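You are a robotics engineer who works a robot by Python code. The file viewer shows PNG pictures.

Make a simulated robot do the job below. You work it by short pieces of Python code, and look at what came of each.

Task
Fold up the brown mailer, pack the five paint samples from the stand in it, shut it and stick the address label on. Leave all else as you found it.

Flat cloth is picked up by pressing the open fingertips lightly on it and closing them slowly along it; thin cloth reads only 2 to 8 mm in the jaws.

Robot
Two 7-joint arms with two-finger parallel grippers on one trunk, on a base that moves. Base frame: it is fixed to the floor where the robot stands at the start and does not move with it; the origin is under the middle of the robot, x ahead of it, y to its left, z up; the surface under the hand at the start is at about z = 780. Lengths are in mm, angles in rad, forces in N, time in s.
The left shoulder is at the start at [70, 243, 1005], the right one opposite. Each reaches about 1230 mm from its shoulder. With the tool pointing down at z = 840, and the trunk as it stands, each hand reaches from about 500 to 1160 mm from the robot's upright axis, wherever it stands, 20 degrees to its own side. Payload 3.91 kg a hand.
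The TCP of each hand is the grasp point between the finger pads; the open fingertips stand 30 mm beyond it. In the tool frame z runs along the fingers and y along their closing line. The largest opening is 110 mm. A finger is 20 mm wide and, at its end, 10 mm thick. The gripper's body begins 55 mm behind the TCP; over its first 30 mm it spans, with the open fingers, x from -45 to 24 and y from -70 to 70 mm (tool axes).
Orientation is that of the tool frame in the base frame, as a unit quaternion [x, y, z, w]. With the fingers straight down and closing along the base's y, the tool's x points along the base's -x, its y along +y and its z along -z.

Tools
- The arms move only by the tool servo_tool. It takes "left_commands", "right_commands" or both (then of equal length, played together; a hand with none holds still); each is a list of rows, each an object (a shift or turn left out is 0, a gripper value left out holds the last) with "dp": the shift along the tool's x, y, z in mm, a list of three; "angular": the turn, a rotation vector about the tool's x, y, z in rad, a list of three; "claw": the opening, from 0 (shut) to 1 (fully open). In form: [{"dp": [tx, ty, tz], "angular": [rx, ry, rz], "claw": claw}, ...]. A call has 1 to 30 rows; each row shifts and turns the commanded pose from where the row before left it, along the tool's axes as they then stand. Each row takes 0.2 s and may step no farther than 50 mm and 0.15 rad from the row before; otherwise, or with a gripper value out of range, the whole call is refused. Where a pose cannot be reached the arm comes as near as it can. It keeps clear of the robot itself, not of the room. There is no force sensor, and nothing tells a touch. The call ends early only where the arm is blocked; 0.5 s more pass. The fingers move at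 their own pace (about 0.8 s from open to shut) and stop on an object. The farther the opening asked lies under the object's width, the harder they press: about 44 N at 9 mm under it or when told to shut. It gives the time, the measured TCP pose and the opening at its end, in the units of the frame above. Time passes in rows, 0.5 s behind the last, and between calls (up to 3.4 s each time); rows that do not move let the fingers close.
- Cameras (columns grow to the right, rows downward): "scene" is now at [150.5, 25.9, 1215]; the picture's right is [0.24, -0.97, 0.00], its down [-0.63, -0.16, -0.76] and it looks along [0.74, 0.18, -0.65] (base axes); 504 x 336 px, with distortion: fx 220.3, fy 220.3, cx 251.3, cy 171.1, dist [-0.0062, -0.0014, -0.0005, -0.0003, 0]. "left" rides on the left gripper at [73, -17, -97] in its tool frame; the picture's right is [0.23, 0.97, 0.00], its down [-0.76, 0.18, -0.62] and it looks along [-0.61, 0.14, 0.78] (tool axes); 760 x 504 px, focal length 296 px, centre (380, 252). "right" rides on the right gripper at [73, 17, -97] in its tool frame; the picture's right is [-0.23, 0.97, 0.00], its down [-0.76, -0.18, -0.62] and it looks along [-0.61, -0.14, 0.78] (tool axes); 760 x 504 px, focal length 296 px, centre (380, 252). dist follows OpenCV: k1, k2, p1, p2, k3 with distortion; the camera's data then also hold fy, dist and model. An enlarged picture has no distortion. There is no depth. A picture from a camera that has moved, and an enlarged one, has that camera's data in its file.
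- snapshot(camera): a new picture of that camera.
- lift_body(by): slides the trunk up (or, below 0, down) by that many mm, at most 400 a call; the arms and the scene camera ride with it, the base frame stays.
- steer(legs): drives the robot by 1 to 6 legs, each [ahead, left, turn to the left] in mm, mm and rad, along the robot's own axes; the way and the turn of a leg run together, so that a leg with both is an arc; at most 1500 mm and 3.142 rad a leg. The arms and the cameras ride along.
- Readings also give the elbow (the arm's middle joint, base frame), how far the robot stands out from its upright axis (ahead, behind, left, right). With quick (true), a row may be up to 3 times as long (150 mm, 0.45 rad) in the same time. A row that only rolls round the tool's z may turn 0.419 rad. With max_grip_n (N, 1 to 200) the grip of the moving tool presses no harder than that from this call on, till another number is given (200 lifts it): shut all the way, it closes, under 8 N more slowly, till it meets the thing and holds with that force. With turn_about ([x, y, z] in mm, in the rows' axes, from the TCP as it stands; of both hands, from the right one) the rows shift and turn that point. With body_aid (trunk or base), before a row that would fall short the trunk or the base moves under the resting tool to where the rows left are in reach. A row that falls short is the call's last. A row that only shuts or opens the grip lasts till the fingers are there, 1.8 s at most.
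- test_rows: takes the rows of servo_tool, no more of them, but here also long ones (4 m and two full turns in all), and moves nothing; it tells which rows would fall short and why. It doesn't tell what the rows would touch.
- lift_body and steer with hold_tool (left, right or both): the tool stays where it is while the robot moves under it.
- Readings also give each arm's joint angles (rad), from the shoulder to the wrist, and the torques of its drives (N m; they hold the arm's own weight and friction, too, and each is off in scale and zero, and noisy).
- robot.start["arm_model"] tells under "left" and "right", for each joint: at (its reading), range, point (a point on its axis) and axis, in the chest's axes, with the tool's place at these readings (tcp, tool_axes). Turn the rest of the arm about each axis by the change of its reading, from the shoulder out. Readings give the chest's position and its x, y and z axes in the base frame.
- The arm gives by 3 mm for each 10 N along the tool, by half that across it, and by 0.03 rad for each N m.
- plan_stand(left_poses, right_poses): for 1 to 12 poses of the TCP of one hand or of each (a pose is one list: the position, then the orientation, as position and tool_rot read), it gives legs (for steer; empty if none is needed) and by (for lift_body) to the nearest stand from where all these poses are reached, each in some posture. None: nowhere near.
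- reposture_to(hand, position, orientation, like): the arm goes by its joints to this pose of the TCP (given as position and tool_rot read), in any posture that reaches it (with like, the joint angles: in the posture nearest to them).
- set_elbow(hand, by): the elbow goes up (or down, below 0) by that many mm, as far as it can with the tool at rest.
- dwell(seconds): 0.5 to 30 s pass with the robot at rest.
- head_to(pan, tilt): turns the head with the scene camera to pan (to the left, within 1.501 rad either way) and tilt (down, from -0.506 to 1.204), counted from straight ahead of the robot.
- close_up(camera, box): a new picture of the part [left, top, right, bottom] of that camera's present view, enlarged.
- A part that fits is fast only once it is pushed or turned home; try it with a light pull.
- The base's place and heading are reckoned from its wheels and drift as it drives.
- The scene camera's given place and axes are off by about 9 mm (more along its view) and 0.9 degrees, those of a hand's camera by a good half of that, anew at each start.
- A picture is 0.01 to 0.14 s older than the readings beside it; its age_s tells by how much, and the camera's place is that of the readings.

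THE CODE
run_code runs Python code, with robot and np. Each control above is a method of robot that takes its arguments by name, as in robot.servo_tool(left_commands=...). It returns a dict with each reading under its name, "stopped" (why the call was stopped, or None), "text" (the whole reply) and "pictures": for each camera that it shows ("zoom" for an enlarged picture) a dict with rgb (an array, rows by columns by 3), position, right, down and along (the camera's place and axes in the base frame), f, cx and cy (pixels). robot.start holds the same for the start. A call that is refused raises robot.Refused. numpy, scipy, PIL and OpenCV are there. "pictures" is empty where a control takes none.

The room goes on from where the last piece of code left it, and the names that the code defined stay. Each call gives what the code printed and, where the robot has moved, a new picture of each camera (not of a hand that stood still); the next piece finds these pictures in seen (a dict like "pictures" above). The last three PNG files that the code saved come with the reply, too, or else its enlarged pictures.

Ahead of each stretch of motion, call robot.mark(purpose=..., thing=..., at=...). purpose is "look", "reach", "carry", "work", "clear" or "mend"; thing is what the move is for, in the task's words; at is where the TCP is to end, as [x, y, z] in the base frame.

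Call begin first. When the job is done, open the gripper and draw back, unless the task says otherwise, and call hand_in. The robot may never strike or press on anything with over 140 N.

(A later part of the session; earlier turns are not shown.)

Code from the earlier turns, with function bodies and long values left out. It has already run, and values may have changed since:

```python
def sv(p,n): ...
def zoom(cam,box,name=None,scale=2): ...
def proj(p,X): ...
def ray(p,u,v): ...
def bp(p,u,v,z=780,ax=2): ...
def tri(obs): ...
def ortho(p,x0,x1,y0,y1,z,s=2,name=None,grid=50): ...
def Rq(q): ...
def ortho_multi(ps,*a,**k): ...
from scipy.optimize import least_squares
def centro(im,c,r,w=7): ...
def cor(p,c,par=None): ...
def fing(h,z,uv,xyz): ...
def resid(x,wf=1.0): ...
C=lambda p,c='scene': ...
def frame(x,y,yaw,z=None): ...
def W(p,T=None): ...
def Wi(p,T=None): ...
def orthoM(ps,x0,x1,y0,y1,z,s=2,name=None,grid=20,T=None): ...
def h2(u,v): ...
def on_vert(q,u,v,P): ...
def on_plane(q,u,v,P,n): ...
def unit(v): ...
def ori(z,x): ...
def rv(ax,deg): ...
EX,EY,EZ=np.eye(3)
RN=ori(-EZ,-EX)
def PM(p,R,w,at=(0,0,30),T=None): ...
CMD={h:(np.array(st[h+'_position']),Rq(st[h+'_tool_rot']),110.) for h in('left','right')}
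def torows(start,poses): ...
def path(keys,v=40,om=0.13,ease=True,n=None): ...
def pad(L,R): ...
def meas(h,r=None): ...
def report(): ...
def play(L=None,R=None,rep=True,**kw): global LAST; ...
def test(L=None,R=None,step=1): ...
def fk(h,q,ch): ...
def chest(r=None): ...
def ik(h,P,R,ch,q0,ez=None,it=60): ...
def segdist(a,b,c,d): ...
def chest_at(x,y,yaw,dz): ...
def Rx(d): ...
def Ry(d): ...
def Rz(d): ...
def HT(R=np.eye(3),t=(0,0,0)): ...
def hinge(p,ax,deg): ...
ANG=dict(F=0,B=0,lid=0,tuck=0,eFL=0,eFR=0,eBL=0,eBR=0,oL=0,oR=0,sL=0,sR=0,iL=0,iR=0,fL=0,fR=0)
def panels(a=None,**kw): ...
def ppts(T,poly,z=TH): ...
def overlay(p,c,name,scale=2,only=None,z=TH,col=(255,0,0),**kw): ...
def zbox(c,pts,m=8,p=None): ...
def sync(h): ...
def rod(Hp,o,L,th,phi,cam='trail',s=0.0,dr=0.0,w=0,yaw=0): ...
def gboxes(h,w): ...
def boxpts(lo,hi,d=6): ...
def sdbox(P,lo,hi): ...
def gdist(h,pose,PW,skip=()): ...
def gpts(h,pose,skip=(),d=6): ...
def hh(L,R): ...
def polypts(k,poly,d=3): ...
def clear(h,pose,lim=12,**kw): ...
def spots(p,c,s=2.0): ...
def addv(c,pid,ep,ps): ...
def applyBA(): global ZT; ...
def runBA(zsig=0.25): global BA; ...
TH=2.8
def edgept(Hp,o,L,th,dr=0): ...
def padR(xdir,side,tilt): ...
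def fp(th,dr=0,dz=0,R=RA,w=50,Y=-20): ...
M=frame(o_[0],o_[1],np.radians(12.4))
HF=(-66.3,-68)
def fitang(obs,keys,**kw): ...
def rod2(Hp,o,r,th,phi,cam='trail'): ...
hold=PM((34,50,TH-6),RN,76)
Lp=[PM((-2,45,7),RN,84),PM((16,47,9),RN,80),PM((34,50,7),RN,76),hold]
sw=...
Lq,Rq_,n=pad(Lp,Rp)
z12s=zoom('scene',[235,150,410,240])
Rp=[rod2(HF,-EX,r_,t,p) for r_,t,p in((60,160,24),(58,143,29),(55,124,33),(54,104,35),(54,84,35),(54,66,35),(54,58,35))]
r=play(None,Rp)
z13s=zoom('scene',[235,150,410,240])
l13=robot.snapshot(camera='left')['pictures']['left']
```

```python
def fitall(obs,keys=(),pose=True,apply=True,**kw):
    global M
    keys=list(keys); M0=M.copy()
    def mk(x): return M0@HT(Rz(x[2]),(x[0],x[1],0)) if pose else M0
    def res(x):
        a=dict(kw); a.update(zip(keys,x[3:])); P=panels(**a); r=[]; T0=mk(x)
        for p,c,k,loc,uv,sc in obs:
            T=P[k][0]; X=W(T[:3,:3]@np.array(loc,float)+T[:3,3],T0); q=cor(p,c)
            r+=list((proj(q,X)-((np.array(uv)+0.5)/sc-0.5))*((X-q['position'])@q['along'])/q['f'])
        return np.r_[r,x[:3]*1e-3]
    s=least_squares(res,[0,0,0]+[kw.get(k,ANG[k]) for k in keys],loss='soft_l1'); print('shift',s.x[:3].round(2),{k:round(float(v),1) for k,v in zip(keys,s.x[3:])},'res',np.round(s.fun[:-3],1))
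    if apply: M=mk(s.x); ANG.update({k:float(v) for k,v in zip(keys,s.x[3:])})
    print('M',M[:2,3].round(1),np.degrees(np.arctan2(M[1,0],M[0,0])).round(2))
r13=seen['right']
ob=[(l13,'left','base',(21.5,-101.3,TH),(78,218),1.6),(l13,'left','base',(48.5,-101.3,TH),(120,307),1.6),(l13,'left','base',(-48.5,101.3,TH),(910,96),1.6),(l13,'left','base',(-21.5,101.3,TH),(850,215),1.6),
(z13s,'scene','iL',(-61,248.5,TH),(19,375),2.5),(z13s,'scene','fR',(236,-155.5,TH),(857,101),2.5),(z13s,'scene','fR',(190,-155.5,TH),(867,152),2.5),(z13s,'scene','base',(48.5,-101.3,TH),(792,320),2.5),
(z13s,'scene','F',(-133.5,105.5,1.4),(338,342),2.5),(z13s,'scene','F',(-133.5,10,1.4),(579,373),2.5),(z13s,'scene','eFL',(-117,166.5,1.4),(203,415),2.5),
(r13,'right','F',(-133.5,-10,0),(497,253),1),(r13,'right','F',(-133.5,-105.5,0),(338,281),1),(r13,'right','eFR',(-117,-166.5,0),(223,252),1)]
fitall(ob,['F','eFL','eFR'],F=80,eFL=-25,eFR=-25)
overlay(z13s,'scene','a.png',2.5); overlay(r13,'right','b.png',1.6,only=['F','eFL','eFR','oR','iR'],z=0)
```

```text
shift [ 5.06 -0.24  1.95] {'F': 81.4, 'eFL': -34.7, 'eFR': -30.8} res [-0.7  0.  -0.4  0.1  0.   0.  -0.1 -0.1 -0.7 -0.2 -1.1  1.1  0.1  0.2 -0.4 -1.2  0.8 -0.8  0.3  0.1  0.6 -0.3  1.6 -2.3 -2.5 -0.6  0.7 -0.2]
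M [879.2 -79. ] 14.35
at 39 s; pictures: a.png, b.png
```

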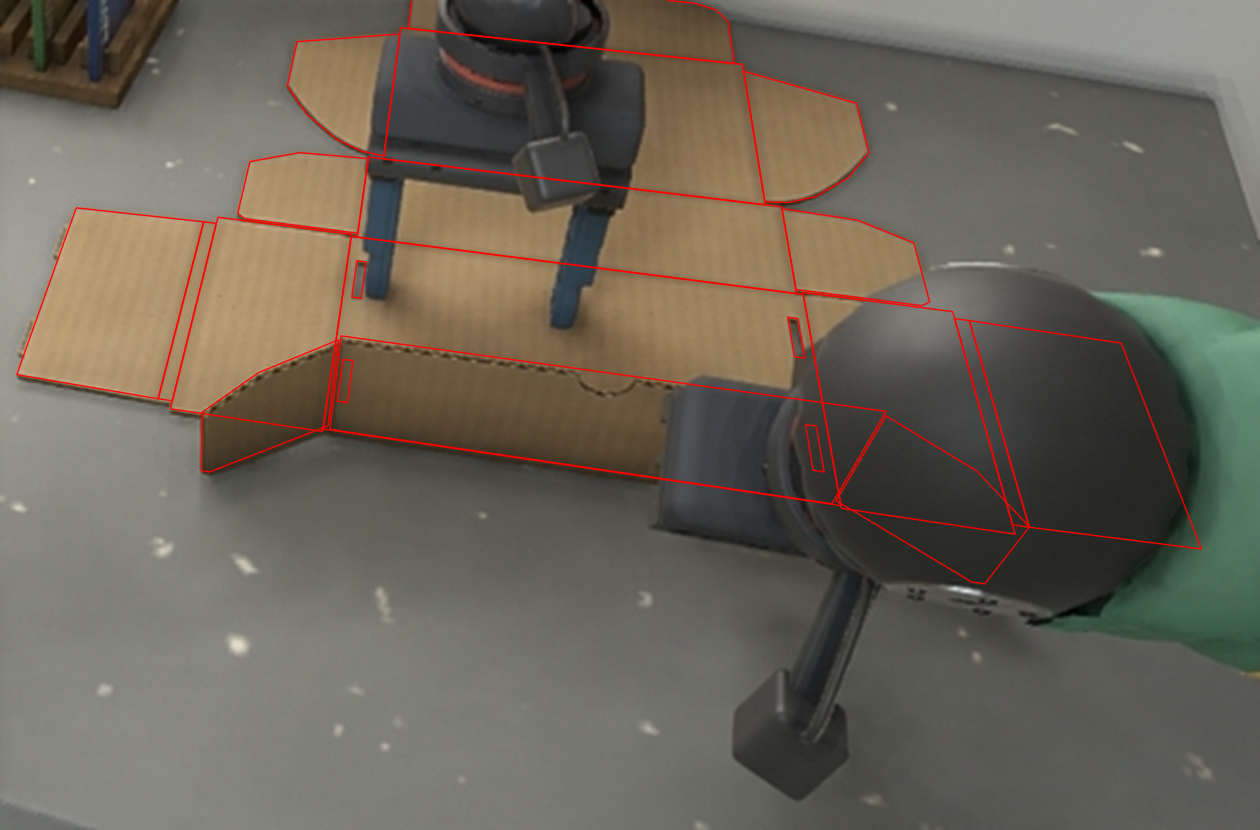

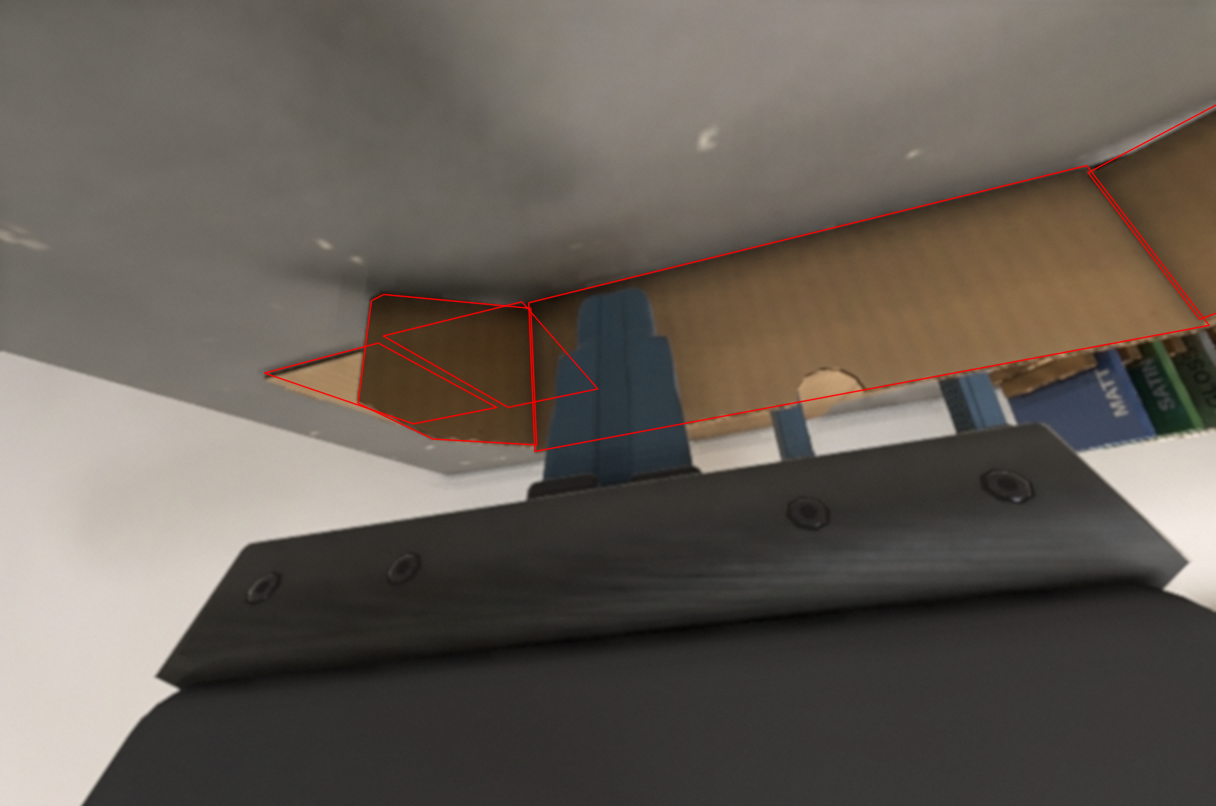

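```python
from scipy.optimize import brentq
def ppw(k,**kw):
    T,poly=panels(**kw)[k]; return W(polypts(k,poly)@T[:3,:3].T+T[:3,3])
def ear_sweep(h,s,betas,rho=40,tilt=15,hh_=26,F=None,gapB=2.5):
    "front ear on side s (+1 left,-1 right); camera inboard; finger A is the rear one"
    F=ANG['F'] if F is None else F; TF=panels(F=F)['F'][0]; key='eF'+('L' if s>0 else 'R'); out=[]
    t=np.radians(tilt); Rl=ori(-np.array([-np.cos(t),s*np.sin(t),0]),(0,-s,0)); sg=np.sign(Rl[2,1]); fa='+' if sg>0 else '-'
    skip=[k for k in gboxes(h,0) if k not in('f'+fa,'g'+fa)]
    for b,gap in betas:
        B=np.radians(b); a=np.array([0,s*np.cos(B),np.sin(B)]); n=np.array([0,s*np.sin(B),-np.cos(B)]); E=ppw(key,F=F,**{key:b})
        def mk(d):
            c=np.array([-66.5-hh_,s*105.5,TH/2])+rho*a+d*n
            w=max(c[2]-5+gapB,6) if b>=100 else 60
            return PM(TF[:3,:3]@c+TF[:3,3],TF[:3,:3]@Rl,w,at=(0,sg*(w/2+5),30))
        f=lambda d:min(sdbox((E-mk(d)[0])@mk(d)[1],*gboxes(h,mk(d)[2])[k]).min() for k in('f'+fa,'g'+fa))-gap
        out.append(mk(brentq(f,1,45,xtol=0.05)))
    return out
sw=ear_sweep('right',-1,[(-31,7)]+[(b,0) for b in(-22,-4,14,32,50,68,86,104,120,135,148,159,167)])
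sw+=ear_sweep('right',-1,[(173,0)],gapB=0)
mid=PM((-135,-105,38),rv(EZ,-45)@rv(EY,-18)@RN,30)
Rp=path([CMD['right'],mid,sw[0]],v=30)+sw[1:]
for p in Rp: print(Wi(p[0]+30*p[1][:,2]).round(0),round(p[2],1),hh(CMD['left'],p),{k:v for k,v in clear('right',p,lim=6).items()})
test(None,Rp);
```

```text
[-114.  -68.   41.] 2.8 (69.8, 'cam') {}
[-117.  -75.   40.] 7.4 (67.4, 'cam') {}
[-121.  -82.   40.] 12.0 (67.0, 'cam') {}
[-124.  -88.   39.] 16.7 (69.0, 'cam') {}
[-128.  -94.   39.] 21.3 (73.3, 'cam') {}
[-132. -100.   38.] 25.9 (76.6, 'cam') {}
[-135. -105.   38.] 30.5 (77.9, 'cam') {}
[-138. -109.   37.] 34.4 (81.4, 'cam') {}
[-140. -112.   35.] 38.4 (86.8, 'cam') {}
[-142. -115.   32.] 42.4 (94.8, 'cam') {}
[-144. -118.   29.] 46.3 (99.6, 'cam') {}
[-145. -120.   25.] 50.3 (95.7, 'cam') {}
[-146. -123.   21.] 54.3 (95.1, 'cam') {}
[-147. -125.   17.] 58.2 (98.5, 'cam') {}
[-147. -126.   15.] 60.0 (101.3, 'cam') {}
[-135. -136.   17.] 60.0 (102.5, 'cam') {'eFR': (-5.9, 'g+')}
[-120. -145.   20.] 60.0 (103.3, 'cam') {'eFR': (-1.8, 'f+')}
[-106. -147.   22.] 60.0 (101.9, 'cam') {}
[ -93. -145.   24.] 60.0 (97.9, 'cam') {}
[ -82. -140.   25.] 60.0 (88.9, 'wr') {}
[ -73. -131.   27.] 60.0 (76.4, 'wr') {'eFR': (4.0, 'g-')}
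[ -66. -119.   28.] 60.0 (62.9, 'wr') {'eFR': (3.7, 'g-')}
[ -54. -107.   30.] 40.6 (46.2, 'wr') {'F': (2.5, 'f-'), 'eFR': (-6.5, 'g-')}
[-55. -96.  29.] 39.5 (37.0, 'wr') {'F': (2.5, 'f-'), 'eFR': (-2.5, 'g-')}
[-57. -85.  29.] 35.1 (30.9, 'wr') {'F': (2.5, 'f-'), 'eFR': (1.7, 'g-')}
[-60. -77.  29.] 28.1 (29.8, 'wr') {'F': (2.5, 'f-')}
[-63. -71.  28.] 21.9 (25.4, 'cam') {'F': (2.5, 'f-')}
[-66. -68.  28.] 15.7 (22.4, 'cam') {'F': (2.5, 'f-')}
[-68. -67.  28.] 8.5 (21.0, 'cam') {'F': (-0.0, 'f-')}
n 29 step 1 every row is in reach
at 39 s; pictures: scene
```

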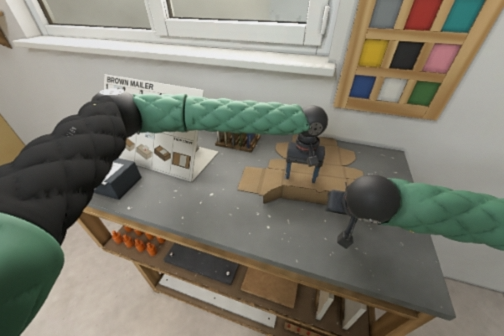

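```python
robot.mark(purpose='work',thing='right front ear of the brown mailer',at=sw[-1][0].round().tolist())
r=play(None,Rp+[Rp[-1]]*4,max_grip_n=12)
z14s=zoom('scene',[290,140,400,230],'a.png')
l14=robot.snapshot(camera='left')['pictures']['left']; overlay(l14,'left','c.png',1.6,eFR=172)
```

```text
left tipM [31.4 49.5  2.4] err(M) [0.9 0.3 5.6] rot [0.  0.1 0.1] w 75.9 elbow [ 618.  394. 1065.] q [ 1.49  0.49 -1.65  1.76  1.47 -1.47  1.29]
right tipM [-67.3 -65.3  27.7] err(M) [0.2 1.1 0.1] rot [ 0.5 -0.2 -0.3] w 21.7 elbow [ 697. -707.  965.] q [ 1.16  0.87 -1.26  2.15 -1.84  1.4  -0.41]
at 47 s; pictures: scene, right, a.png, c.png
```

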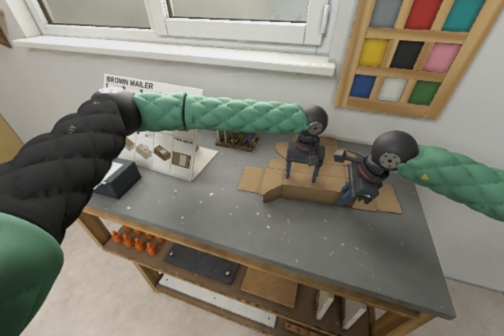

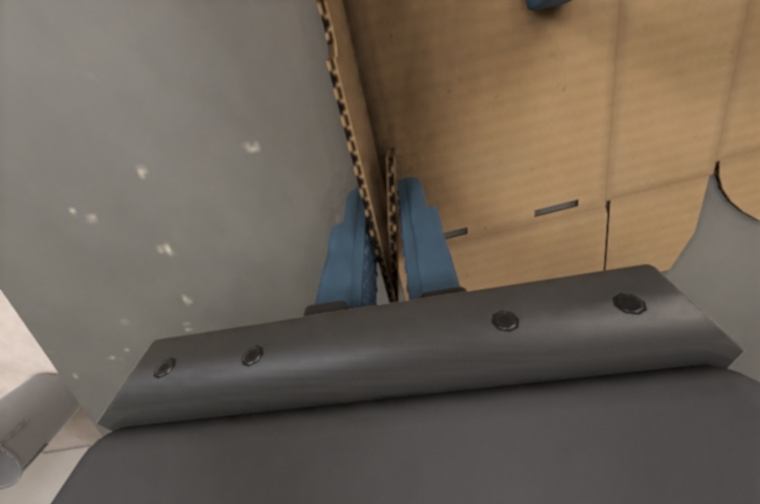

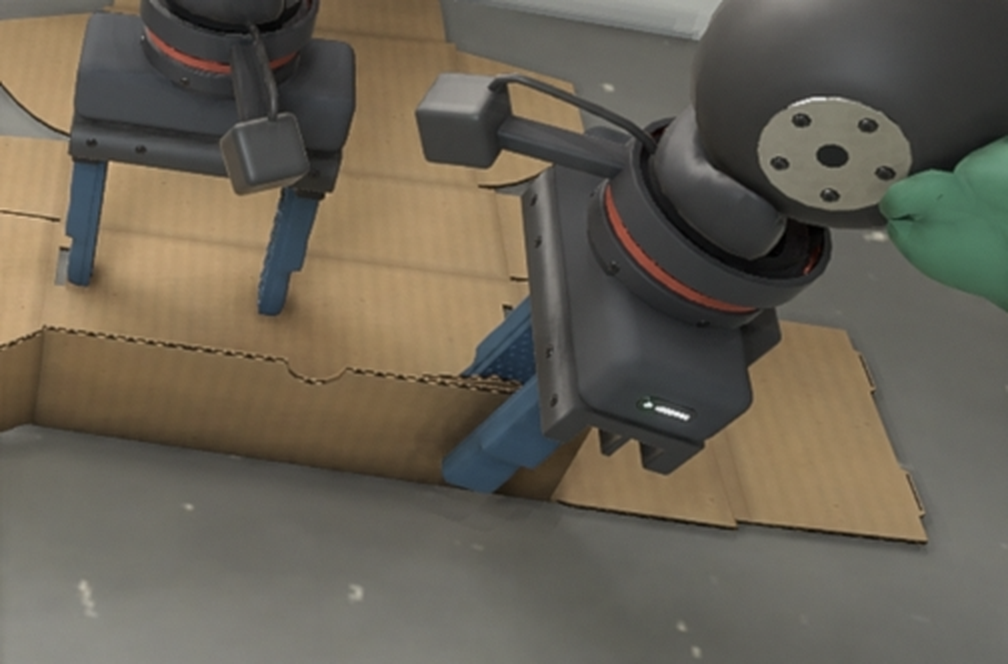

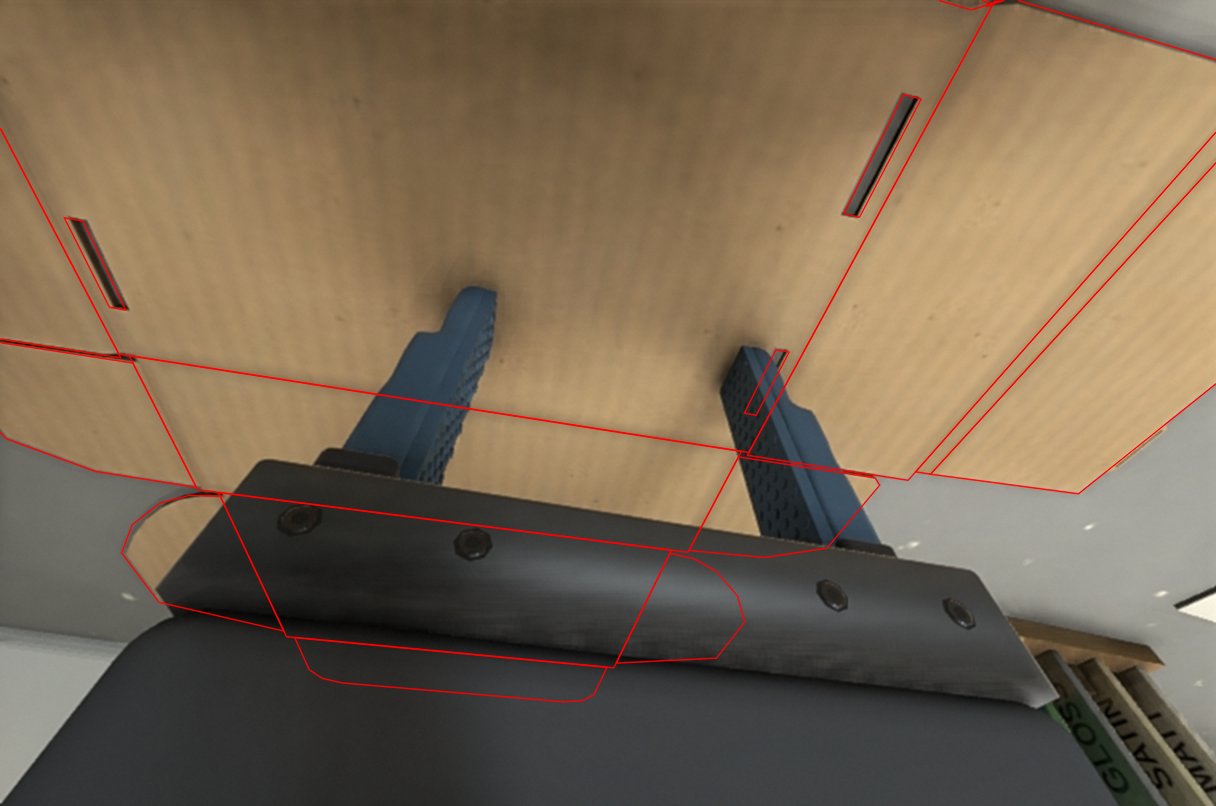

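```python
rel=ear_sweep('right',-1,[(150,0),(128,0)],gapB=4)+ear_sweep('right',-1,[(106,0)],gapB=5,hh_=40)+ear_sweep('right',-1,[(92,2)],hh_=62)
rel[-1]=(rel[-1][0]+M[:3,0]*5,rel[-1][1],50.)
def pin(Hp,o,L,th,dr=0,dz=0,tilt=4.5,w=50,xdir=-EX):
    "pad face of the outer finger on the free edge; closing line along o"
    o=np.array(o,float); R0=ori(-EZ,xdir); side=np.sign(R0[:,1]@o)
    return PM(edgept(Hp,o,L,th,dr)+EZ*dz,R0@Rx(side*tilt),w,at=(0,side*w/2,30))
HE=(100,-105.2); LE=61.3
ANG['eFR']=80
mid=PM((10,-135,92),rv(EZ,-50)@rv(EX,8)@RN,50)
Rp=rel+path([rel[-1],mid,pin(HE,-EY,LE,25,dr=16),pin(HE,-EY,LE,0,dr=5,dz=1)],v=35)
arc=[pin(HE,-EY,LE,t,dr=-2,tilt=ti) for t,ti in((45,4.5),(90,4.5),(125,15))]+[pin(HE,-EY,LE,158,dr=-10,tilt=20)]
for p in Rp+arc: print(Wi(p[0]+30*p[1][:,2]).round(0),round(p[2],1),hh(CMD['left'],p),{k:v for k,v in clear('right',p,lim=6).items()})
test(None,Rp+arc);
```

```text
[-62. -75.  28.] 28.4 (29.1, 'cam') {'F': (4.0, 'f-')}
[-57. -89.  29.] 38.4 (33.4, 'wr') {'F': (4.0, 'f-'), 'eFR': (0.3, 'g+')}
[ -58. -105.   43.] 42.8 (46.0, 'wr') {'F': (5.0, 'f-'), 'eFR': (-3.8, 'f+')}
[ -65. -117.   64.] 50.0 (60.4, 'wr') {'eFR': (-0.6, 'f+')}
[ -58. -119.   69.] 50.0 (57.4, 'wr') {}
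[ -45. -122.   78.] 50.0 (53.4, 'wr') {}
[ -32. -125.   84.] 50.0 (50.9, 'wr') {}
[ -19. -128.   88.] 50.0 (49.8, 'wr') {}
[  -6. -131.   91.] 50.0 (50.1, 'wr') {}
[   7. -134.   92.] 50.0 (51.9, 'wr') {}
[  20. -137.   91.] 50.0 (57.3, 'wr') {}
[  36. -140.   88.] 50.0 (65.3, 'wr') {}
[  53. -143.   83.] 50.0 (75.6, 'wr') {}
[  69. -147.   76.] 50.0 (87.7, 'wr') {}
[  83. -150.   66.] 50.0 (96.5, 'wr') {}
[  93. -151.   55.] 50.0 (97.5, 'body') {}
[  99. -152.   42.] 50.0 (98.0, 'body') {}
[ 100. -149.   20.] 50.0 (96.1, 'body') {}
[ 100. -147.    3.] 50.0 (94.2, 'body') {'eBR': (2.2, 'f+'), 'table': 0.2}
[ 100. -123.   44.] 50.0 (71.2, 'body') {}
[100. -82.  63.] 50.0 (32.2, 'wr') {}
[100. -48.  57.] 50.0 (17.8, 'wr') {}
[100. -35.  30.] 50.0 (19.9, 'fl') {}
n 23 step 1 every row is in reach
at 47 s; pictures: scene
```

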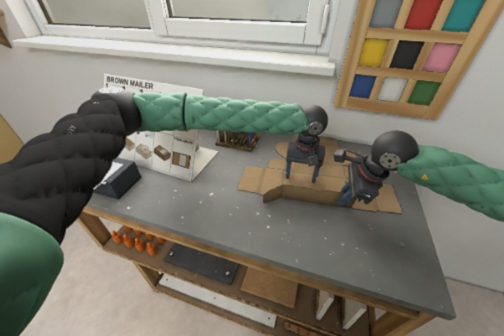

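```python
robot.mark(purpose='reach',thing='right back ear of the brown mailer',at=Rp[-1][0].round().tolist())
r=play(None,Rp,max_grip_n=200)
r15=seen['right']
r15=robot.snapshot(camera='right')['pictures']['right']
z15s=zoom('scene',[250,140,400,230]); overlay(z15s,'scene','a.png',2.5)
orthoM([cor(r15,'right')],20,170,-200,-60,TH,5,name='b.png',grid=10);
```

```text
left tipM [31.6 49.4  2.4] err(M) [0.9 0.3 5.6] rot [-0.1 -0.1  0.1] w 75.9 elbow [ 620.  395. 1064.] q [ 1.49  0.49 -1.65  1.76  1.47 -1.47  1.29]
right tipM [ 101.7 -145.9    3.7] err(M) [1.7 0.6 0.7] rot [ 0.2 -0.1 -0.2] w 49.7 elbow [ 749. -641. 1001.] q [ 1.3   0.73 -1.36  1.65 -1.73  1.55 -2.29]
at 51 s; pictures: scene, right, a.png, b.png
```

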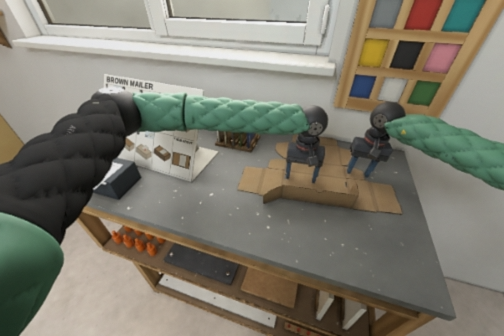

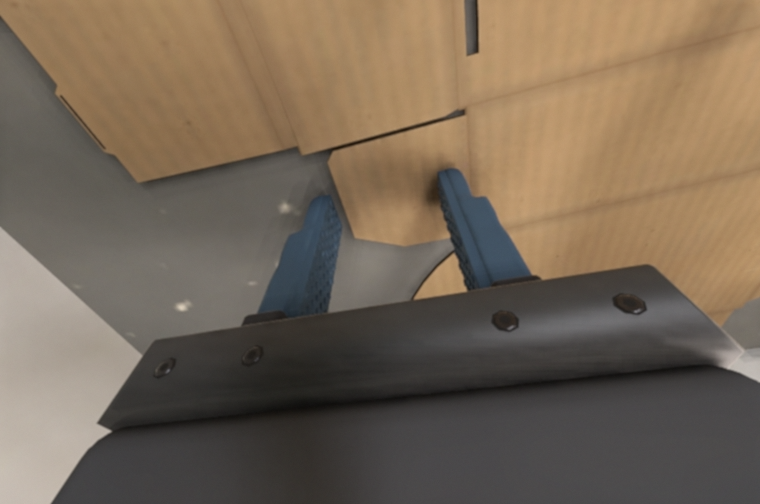

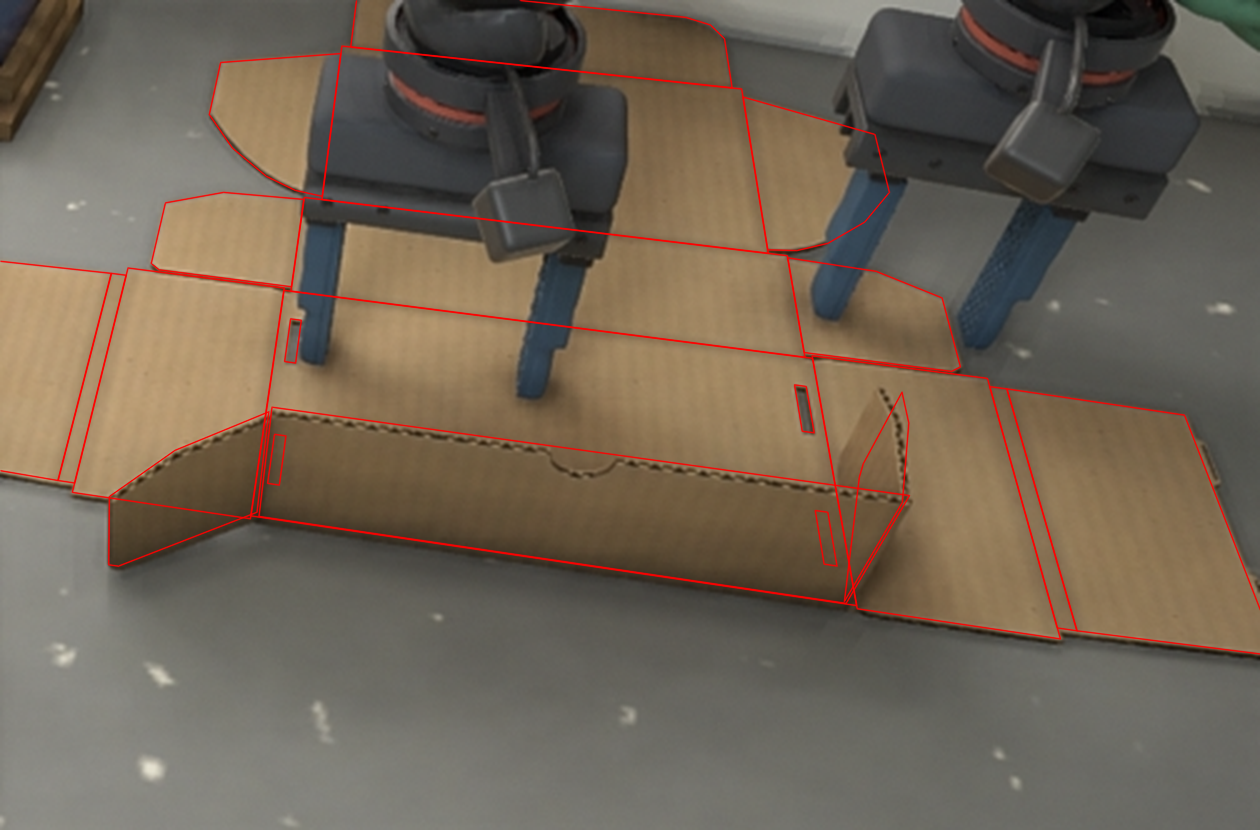

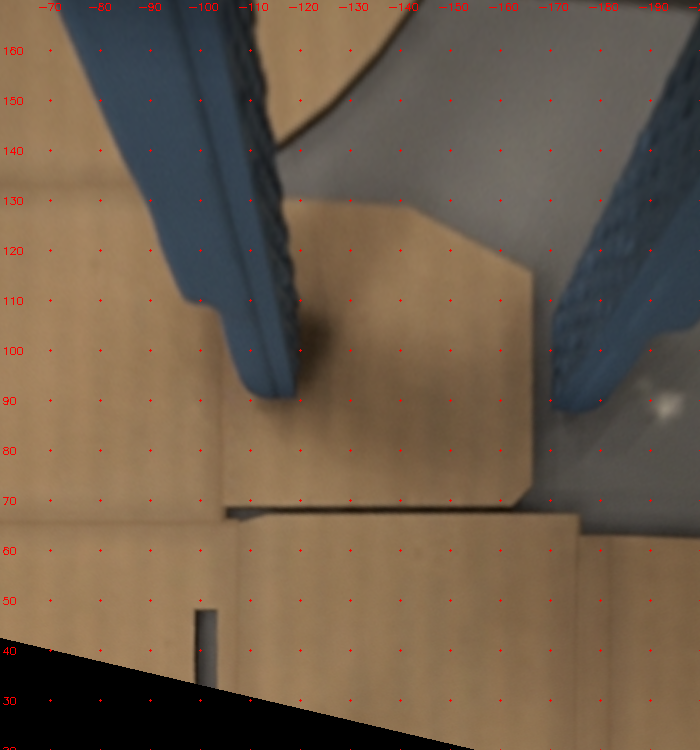

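```python
ANG['eFR']=90; ANG['F']=80.5
Rp=[pin(HE,-EY,LE,0,dr=1,dz=-0.6),pin(HE,-EY,LE,0,dr=-3.4,dz=-0.6),pin(HE,-EY,LE,0,dr=-3.4,dz=-0.6)]+[pin(HE,-EY,LE,t,dr=-3.4) for t in(6,15,26,38,50)]
robot.mark(purpose='work',thing='right back ear of the brown mailer',at=pin(HE,-EY,LE,158,dr=-10,tilt=20)[0].round().tolist())
r=play(None,Rp)
```

```text
left tipM [31.4 49.7  2.4] err(M) [0.6 0.5 5.6] rot [-0.1 -0.2  0.1] w 75.8 elbow [ 619.  397. 1060.] q [ 1.49  0.49 -1.65  1.76  1.47 -1.47  1.3 ]
right tipM [  99.6 -120.6   50.5] err(M) [-0.4 -1.7  3.7] rot [-0.6 -0.1 -0.3] w 50.7 elbow [ 760. -624. 1017.] q [ 1.35  0.69 -1.35  1.66 -1.7   1.61 -2.24]
at 53 s; pictures: scene, right
```

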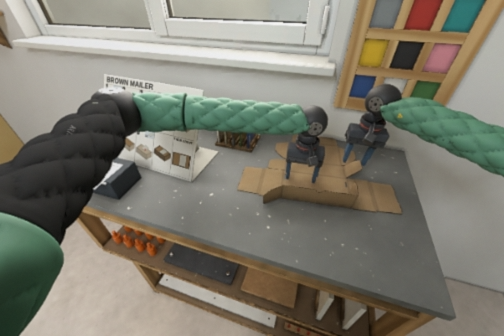

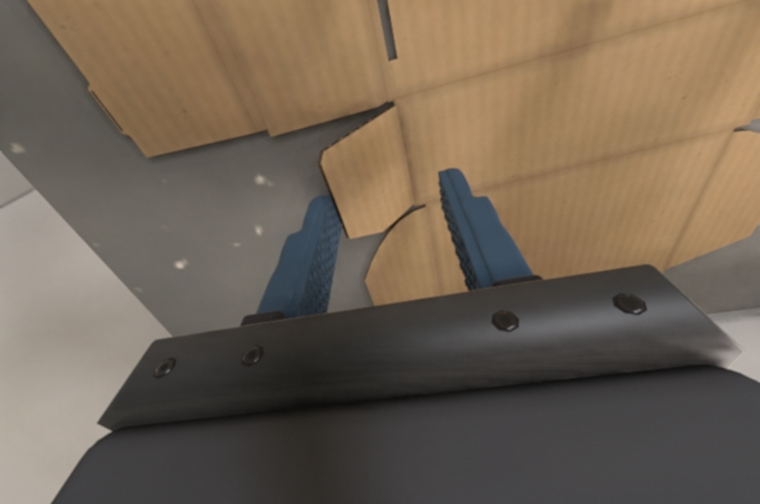

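```python
Rp=[pin(HE,-EY,LE,t,dr=d,tilt=ti) for t,d,ti in((62,-2.6,4.5),(75,-2.3,4.5),(88,-2.2,6),(100,-2.2,10),(112,-2.6,14),(124,-3.5,17),(136,-5.5,20),(147,-8,20),(155,-10,20),(160,-10,20))]
r=play(None,Rp+[Rp[-1]]*3)
z16=zoom('right',[250,80,550,280],'a.png',1)
```

```text
left tipM [31.4 49.7  2.4] err(M) [0.7 0.5 5.6] rot [-0.1 -0.1  0.1] w 75.8 elbow [ 619.  395. 1058.] q [ 1.49  0.49 -1.65  1.76  1.47 -1.47  1.3 ]
right tipM [101.6 -32.8  29.3] err(M) [1.4 1.1 0.5] rot [ 0.  -0.3 -0.1] w 49.9 elbow [ 761. -606.  973.] q [ 1.26  0.64 -1.27  1.66 -1.61  1.41 -2.24]
at 56 s; pictures: scene, right, a.png
```

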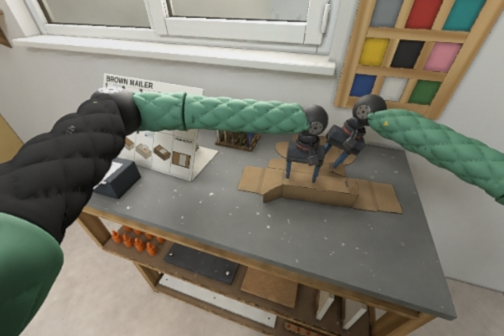

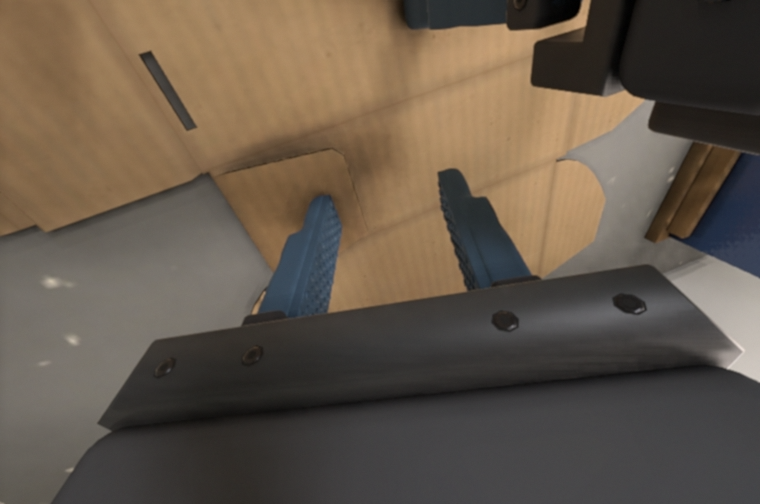

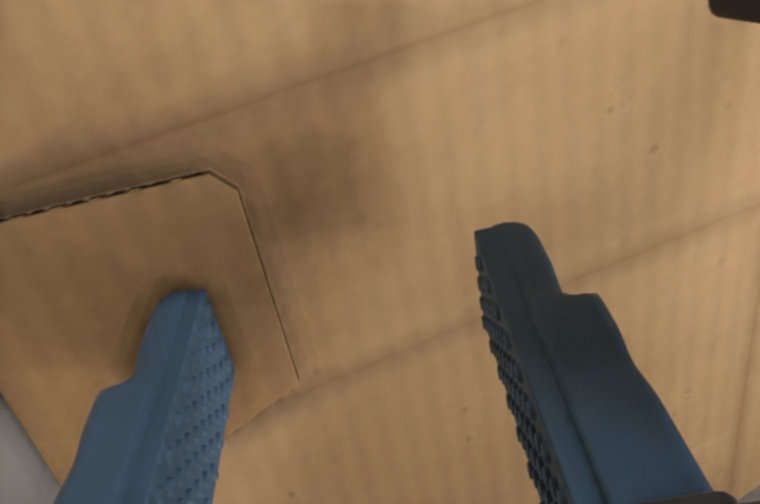

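```python
ANG['eBR']=88
def sidept(s,o,sa,ia,r):
    "point on the outside face of the inner panel, r from its hinge; s=+1 left"
    ov=np.array([0,s,0.]); d=lambda t:np.cos(np.radians(t))*ov+np.sin(np.radians(t))*EZ
    t=o+sa+ia
    return np.array([0,s*108.2,TH/2])+67.8*d(o)+6.5*d(o+sa)+r*d(t)+TH/2*d(t-90)
def padat(p,s,tilt,w,lean=0):
    "tip corner of the outer pad at p; s=+1: outer finger on the left"
    return PM(p,Ry(-lean)@RN@Rx(s*tilt),w,at=(0,s*w/2,30))
def spin(s,th,dr=0,dz=0,tilt=4.5,X=10,w=50): return padat(sidept(s,0,th/2,th/2,65.8+dr)+EX*X+EZ*dz,s,tilt,w)
rel=[pin(HE,-EY,LE,t,dr=d,tilt=ti) for t,d,ti in((148,-9,20),(128,-8,20),(106,-6,18),(88,-2,16))]
k1=padat((92,-128,74),-1,13,50); k2=padat((55,-205,68),-1,8,50)
Rp=rel+path([rel[-1],k1,k2,spin(-1,14,dr=10),spin(-1,0,dr=5,dz=1)],v=35)
for p in Rp: print(Wi(p[0]+30*p[1][:,2]).round(0),round(p[2],1),hh(CMD['left'],p),{k:v for k,v in clear('right',p,lim=6).items()})
test(None,Rp);
```

```text
[100. -38.  39.] 50.0 (22.5, 'wr') {}
[100. -50.  53.] 50.0 (28.8, 'wr') {}
[100. -68.  63.] 50.0 (39.6, 'wr') {'eBR': (1.8, 'f-')}
[100. -85.  68.] 50.0 (52.9, 'wr') {'eBR': (0.2, 'f-')}
[  93. -102.   79.] 50.0 (65.2, 'wr') {}
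[  79. -133.   78.] 50.0 (93.4, 'wr') {}
[  63. -166.   74.] 50.0 (123.0, 'wr') {}
[  45. -194.   66.] 50.0 (146.7, 'body') {}
[  22. -221.   46.] 50.0 (168.2, 'body') {}
[  10. -231.   19.] 50.0 (177.1, 'body') {}
[  10. -228.    3.] 50.0 (174.2, 'rail') {'iR': (2.2, 'f+'), 'table': 0.2}
n 11 step 1 every row is in reach
at 56 s; pictures: scene
```

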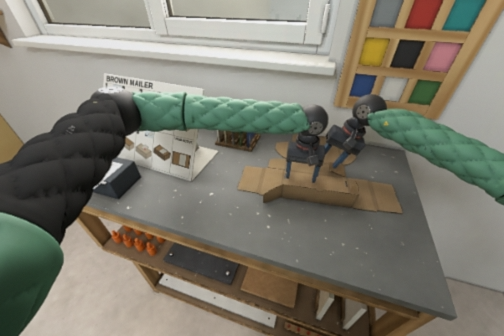

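```python
robot.mark(purpose='reach',thing='right side of the brown mailer',at=Rp[-1][0].round().tolist())
r=play(None,Rp)
r17=robot.snapshot(camera='right')['pictures']['right']
z17s=zoom('scene',[270,140,420,230]); overlay(z17s,'scene','a.png',2.5)
orthoM([cor(r17,'right')],-70,80,-280,-90,TH,5,name='b.png',grid=10);
```

```text
left tipM [31.3 49.7  2.4] err(M) [0.6 0.5 5.6] rot [-0.1 -0.1  0.1] w 75.8 elbow [ 619.  394. 1065.] q [ 1.49  0.49 -1.65  1.76  1.47 -1.47  1.29]
right tipM [  11.7 -227.3    3.1] err(M) [1.7 0.9 0.1] rot [ 0.3 -0.1 -0.2] w 49.9 elbow [ 681. -741. 1004.] q [ 1.25  0.95 -1.34  1.87 -1.71  1.52 -2.29]
at 59 s; pictures: scene, right, a.png, b.png
```

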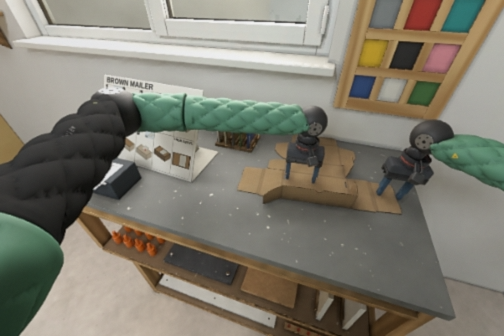

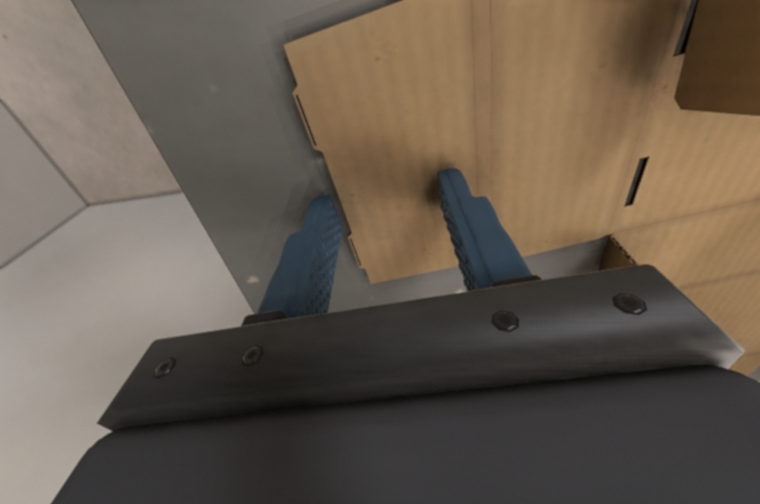

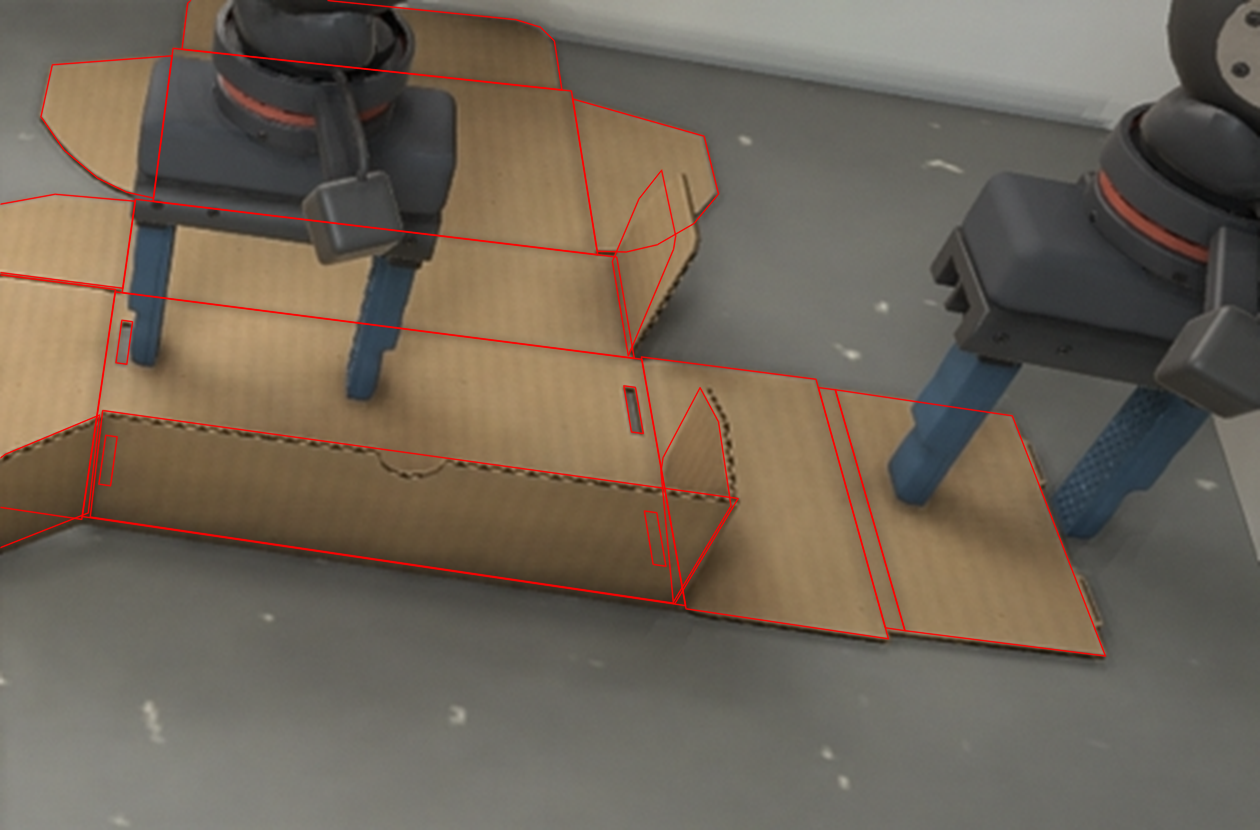

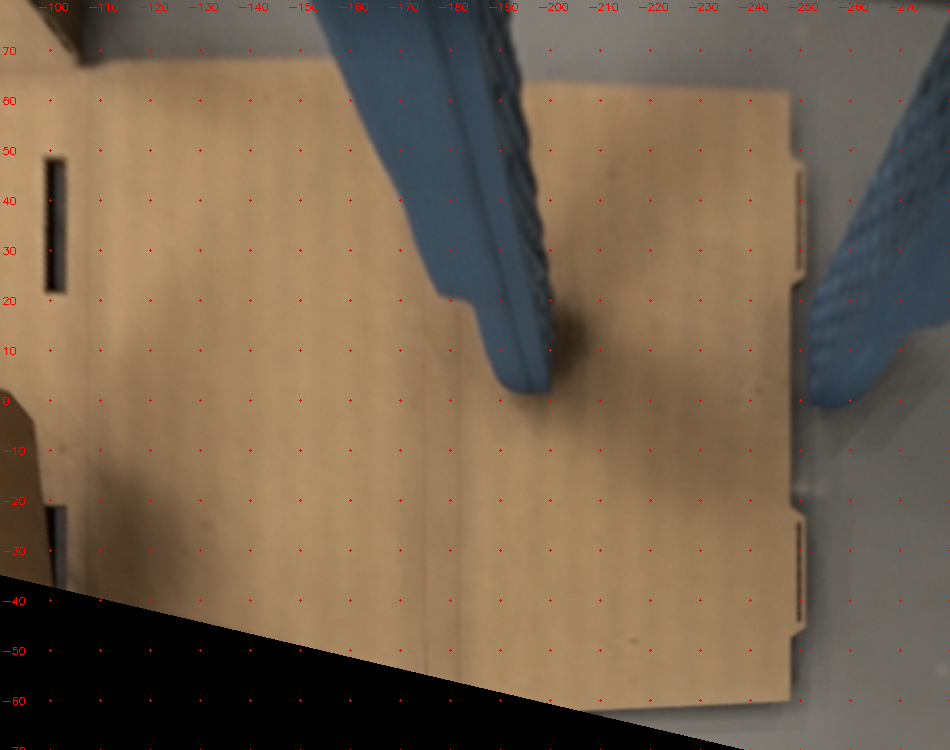

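```python
ANG['eBR']=77; ANG['eFR']=86
Rp=[spin(-1,0,dr=1.6,dz=-0.6,X=8),spin(-1,2,dr=-2.2,dz=-0.6,X=8),spin(-1,7,dr=-2.8,X=8)]+[spin(-1,t,dr=-3,X=8) for t in(15,26,38)]
robot.mark(purpose='work',thing='right side of the brown mailer',at=spin(-1,178,dr=-11,tilt=8,X=8)[0].round().tolist())
r=play(None,Rp)
z18s=zoom('scene',[330,150,420,225]); overlay(z18s,'scene','a.png',2,sR=19,iR=19)
```

```text
left tipM [31.3 49.9  2.4] err(M) [0.6 0.8 5.6] rot [-0.1 -0.1  0.1] w 75.8 elbow [ 619.  394. 1065.] q [ 1.49  0.5  -1.65  1.76  1.47 -1.47  1.29]
right tipM [   9.2 -209.2   43.8] err(M) [ 1.1 -1.5  0.8] rot [-0.3 -0.  -0.3] w 50.5 elbow [ 695. -734. 1015.] q [ 1.29  0.92 -1.32  1.9  -1.69  1.59 -2.25]
at 60 s; pictures: scene, right, a.png
```

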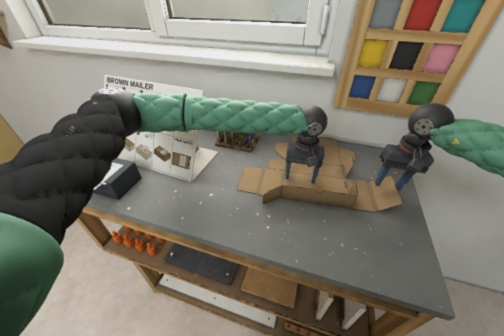

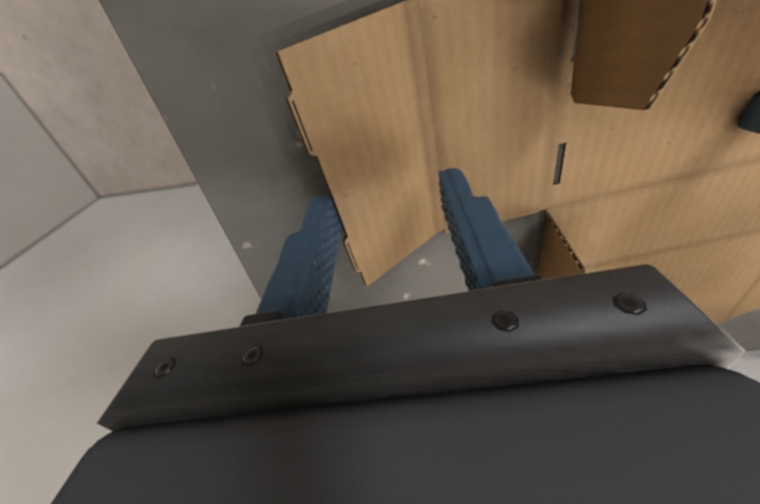

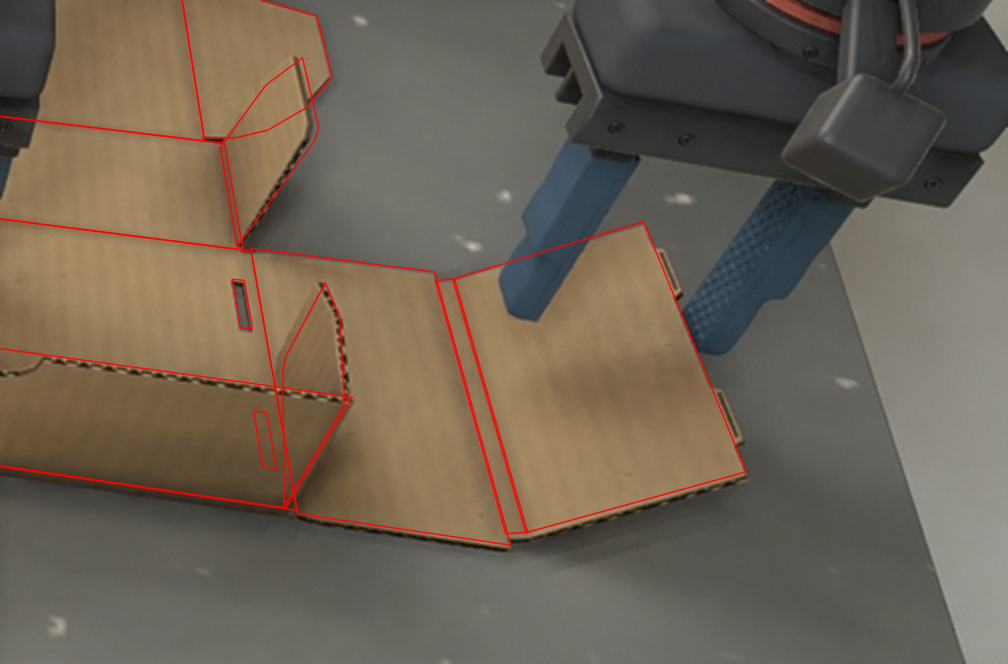

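```python
Rp=[spin(-1,t,dr=d,tilt=ti,X=9) for t,d,ti in((50,-3.4,4.5),(63,-3.8,4.5),(76,-4,4.5),(89,-4,6),(101,-4,10),(113,-4.2,14),(125,-5,17),(137,-6.5,19),(149,-9,18),(160,-11,14),(170,-12,10),(177,-12,7),(180,-12,6))]
print([hh(CMD['left'],p)[0] for p in Rp],[clear('right',p,lim=6).get('eFR') for p in Rp])
r=play(None,Rp+[Rp[-1]]*3)
z19s=zoom('scene',[320,150,410,225]); overlay(z19s,'scene','a.png',2,sR=90,iR=90)
```

```text
[144.6, 133.7, 121.5, 111.1, 104.8, 93.2, 82.7, 75.0, 69.8, 63.1, 53.9, 47.6, 45.6] [None, None, None, None, None, None, None, None, None, None, None, None, None]
left tipM [31.3 49.9  2.4] err(M) [0.6 0.8 5.6] rot [-0.1 -0.1  0.1] w 75.8 elbow [ 619.  391. 1063.] q [ 1.49  0.49 -1.65  1.76  1.47 -1.47  1.29]
right tipM [ 11.4 -96.6  13.1] err(M) [2.3 0.7 1.2] rot [-0.  -0.2  0. ] w 49.8 elbow [ 736. -665.  990.] q [ 1.28  0.77 -1.36  1.89 -1.73  1.55 -2.1 ]
at 64 s; pictures: scene, right, a.png
```

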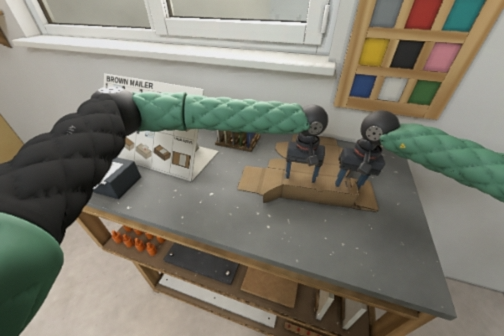

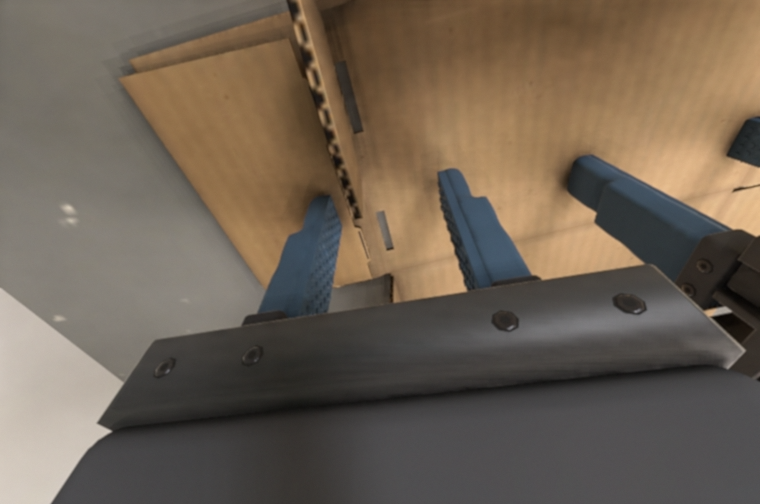

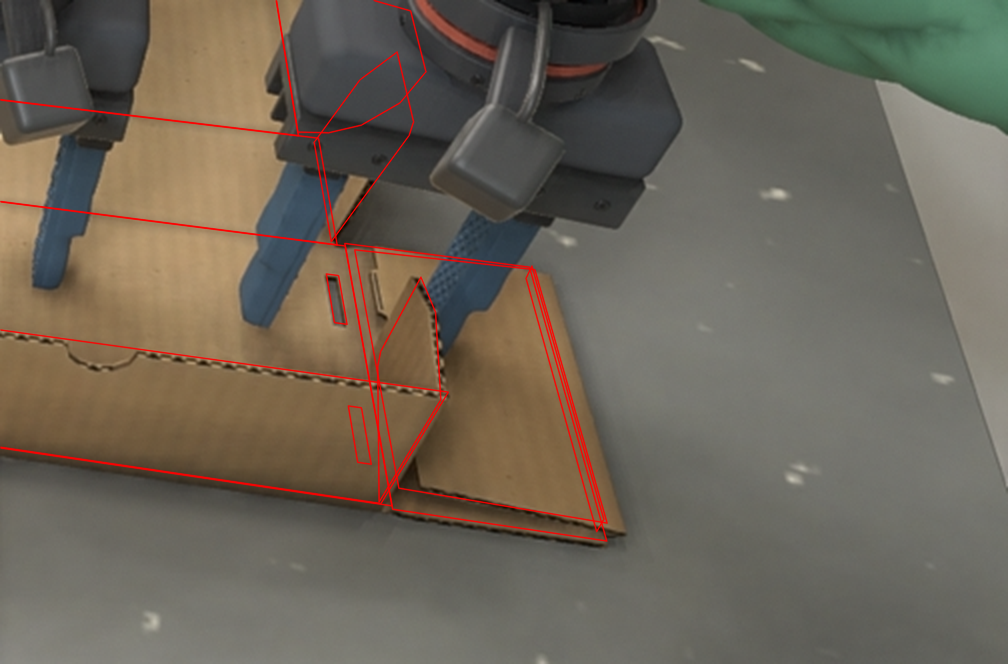

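```python
z20=zoom('scene',[350,192,385,218],'a.png')
z20r=zoom('right',[100,0,340,160],'b.png',1)
r19=robot.snapshot(camera='right')['pictures']['right']
fitall([(z19s,'scene','iR',(-63,-183,0),(625,533),2),(z19s,'scene','iR',(-61,-248.5,0),(416,485),2),(z19s,'scene','iR',(61,-248.5,0),(374,249),2),(r19,'right','iR',(-63,-183,0),(121,78),1)],['sR','iR'],pose=False,apply=False,sR=20,iR=155)
# earlier flattening of the front wall
fitall([(z12s,'scene','F',(-133.5,10,0),(563,338),2.5),(z12s,'scene','F',(-133.5,105.5,0),(352,303),2.5),(z12s,'scene','eFL',(-117,166.5,1.4),(304,268),2.5),(z12s,'scene','eFL',(-73,166.5,1.4),(292,360),2.5)],['F','eFL'],pose=False,apply=False,F=165,eFL=-60)
```

```text
shift [0. 0. 0.] {'sR': -6.4, 'iR': 181.5} res [-0.7  0.3  2.1  1.1  0.4  0.1 -0.4  3.2]
M [879.2 -79. ] 14.35
shift [0. 0. 0.] {'F': 159.7, 'eFL': -71.4} res [-1.3 -4.7 -1.7 -1.9  0.4 -0.8 -0.5 -0.6]
M [879.2 -79. ] 14.35
at 64 s; pictures: a.png, b.png
```

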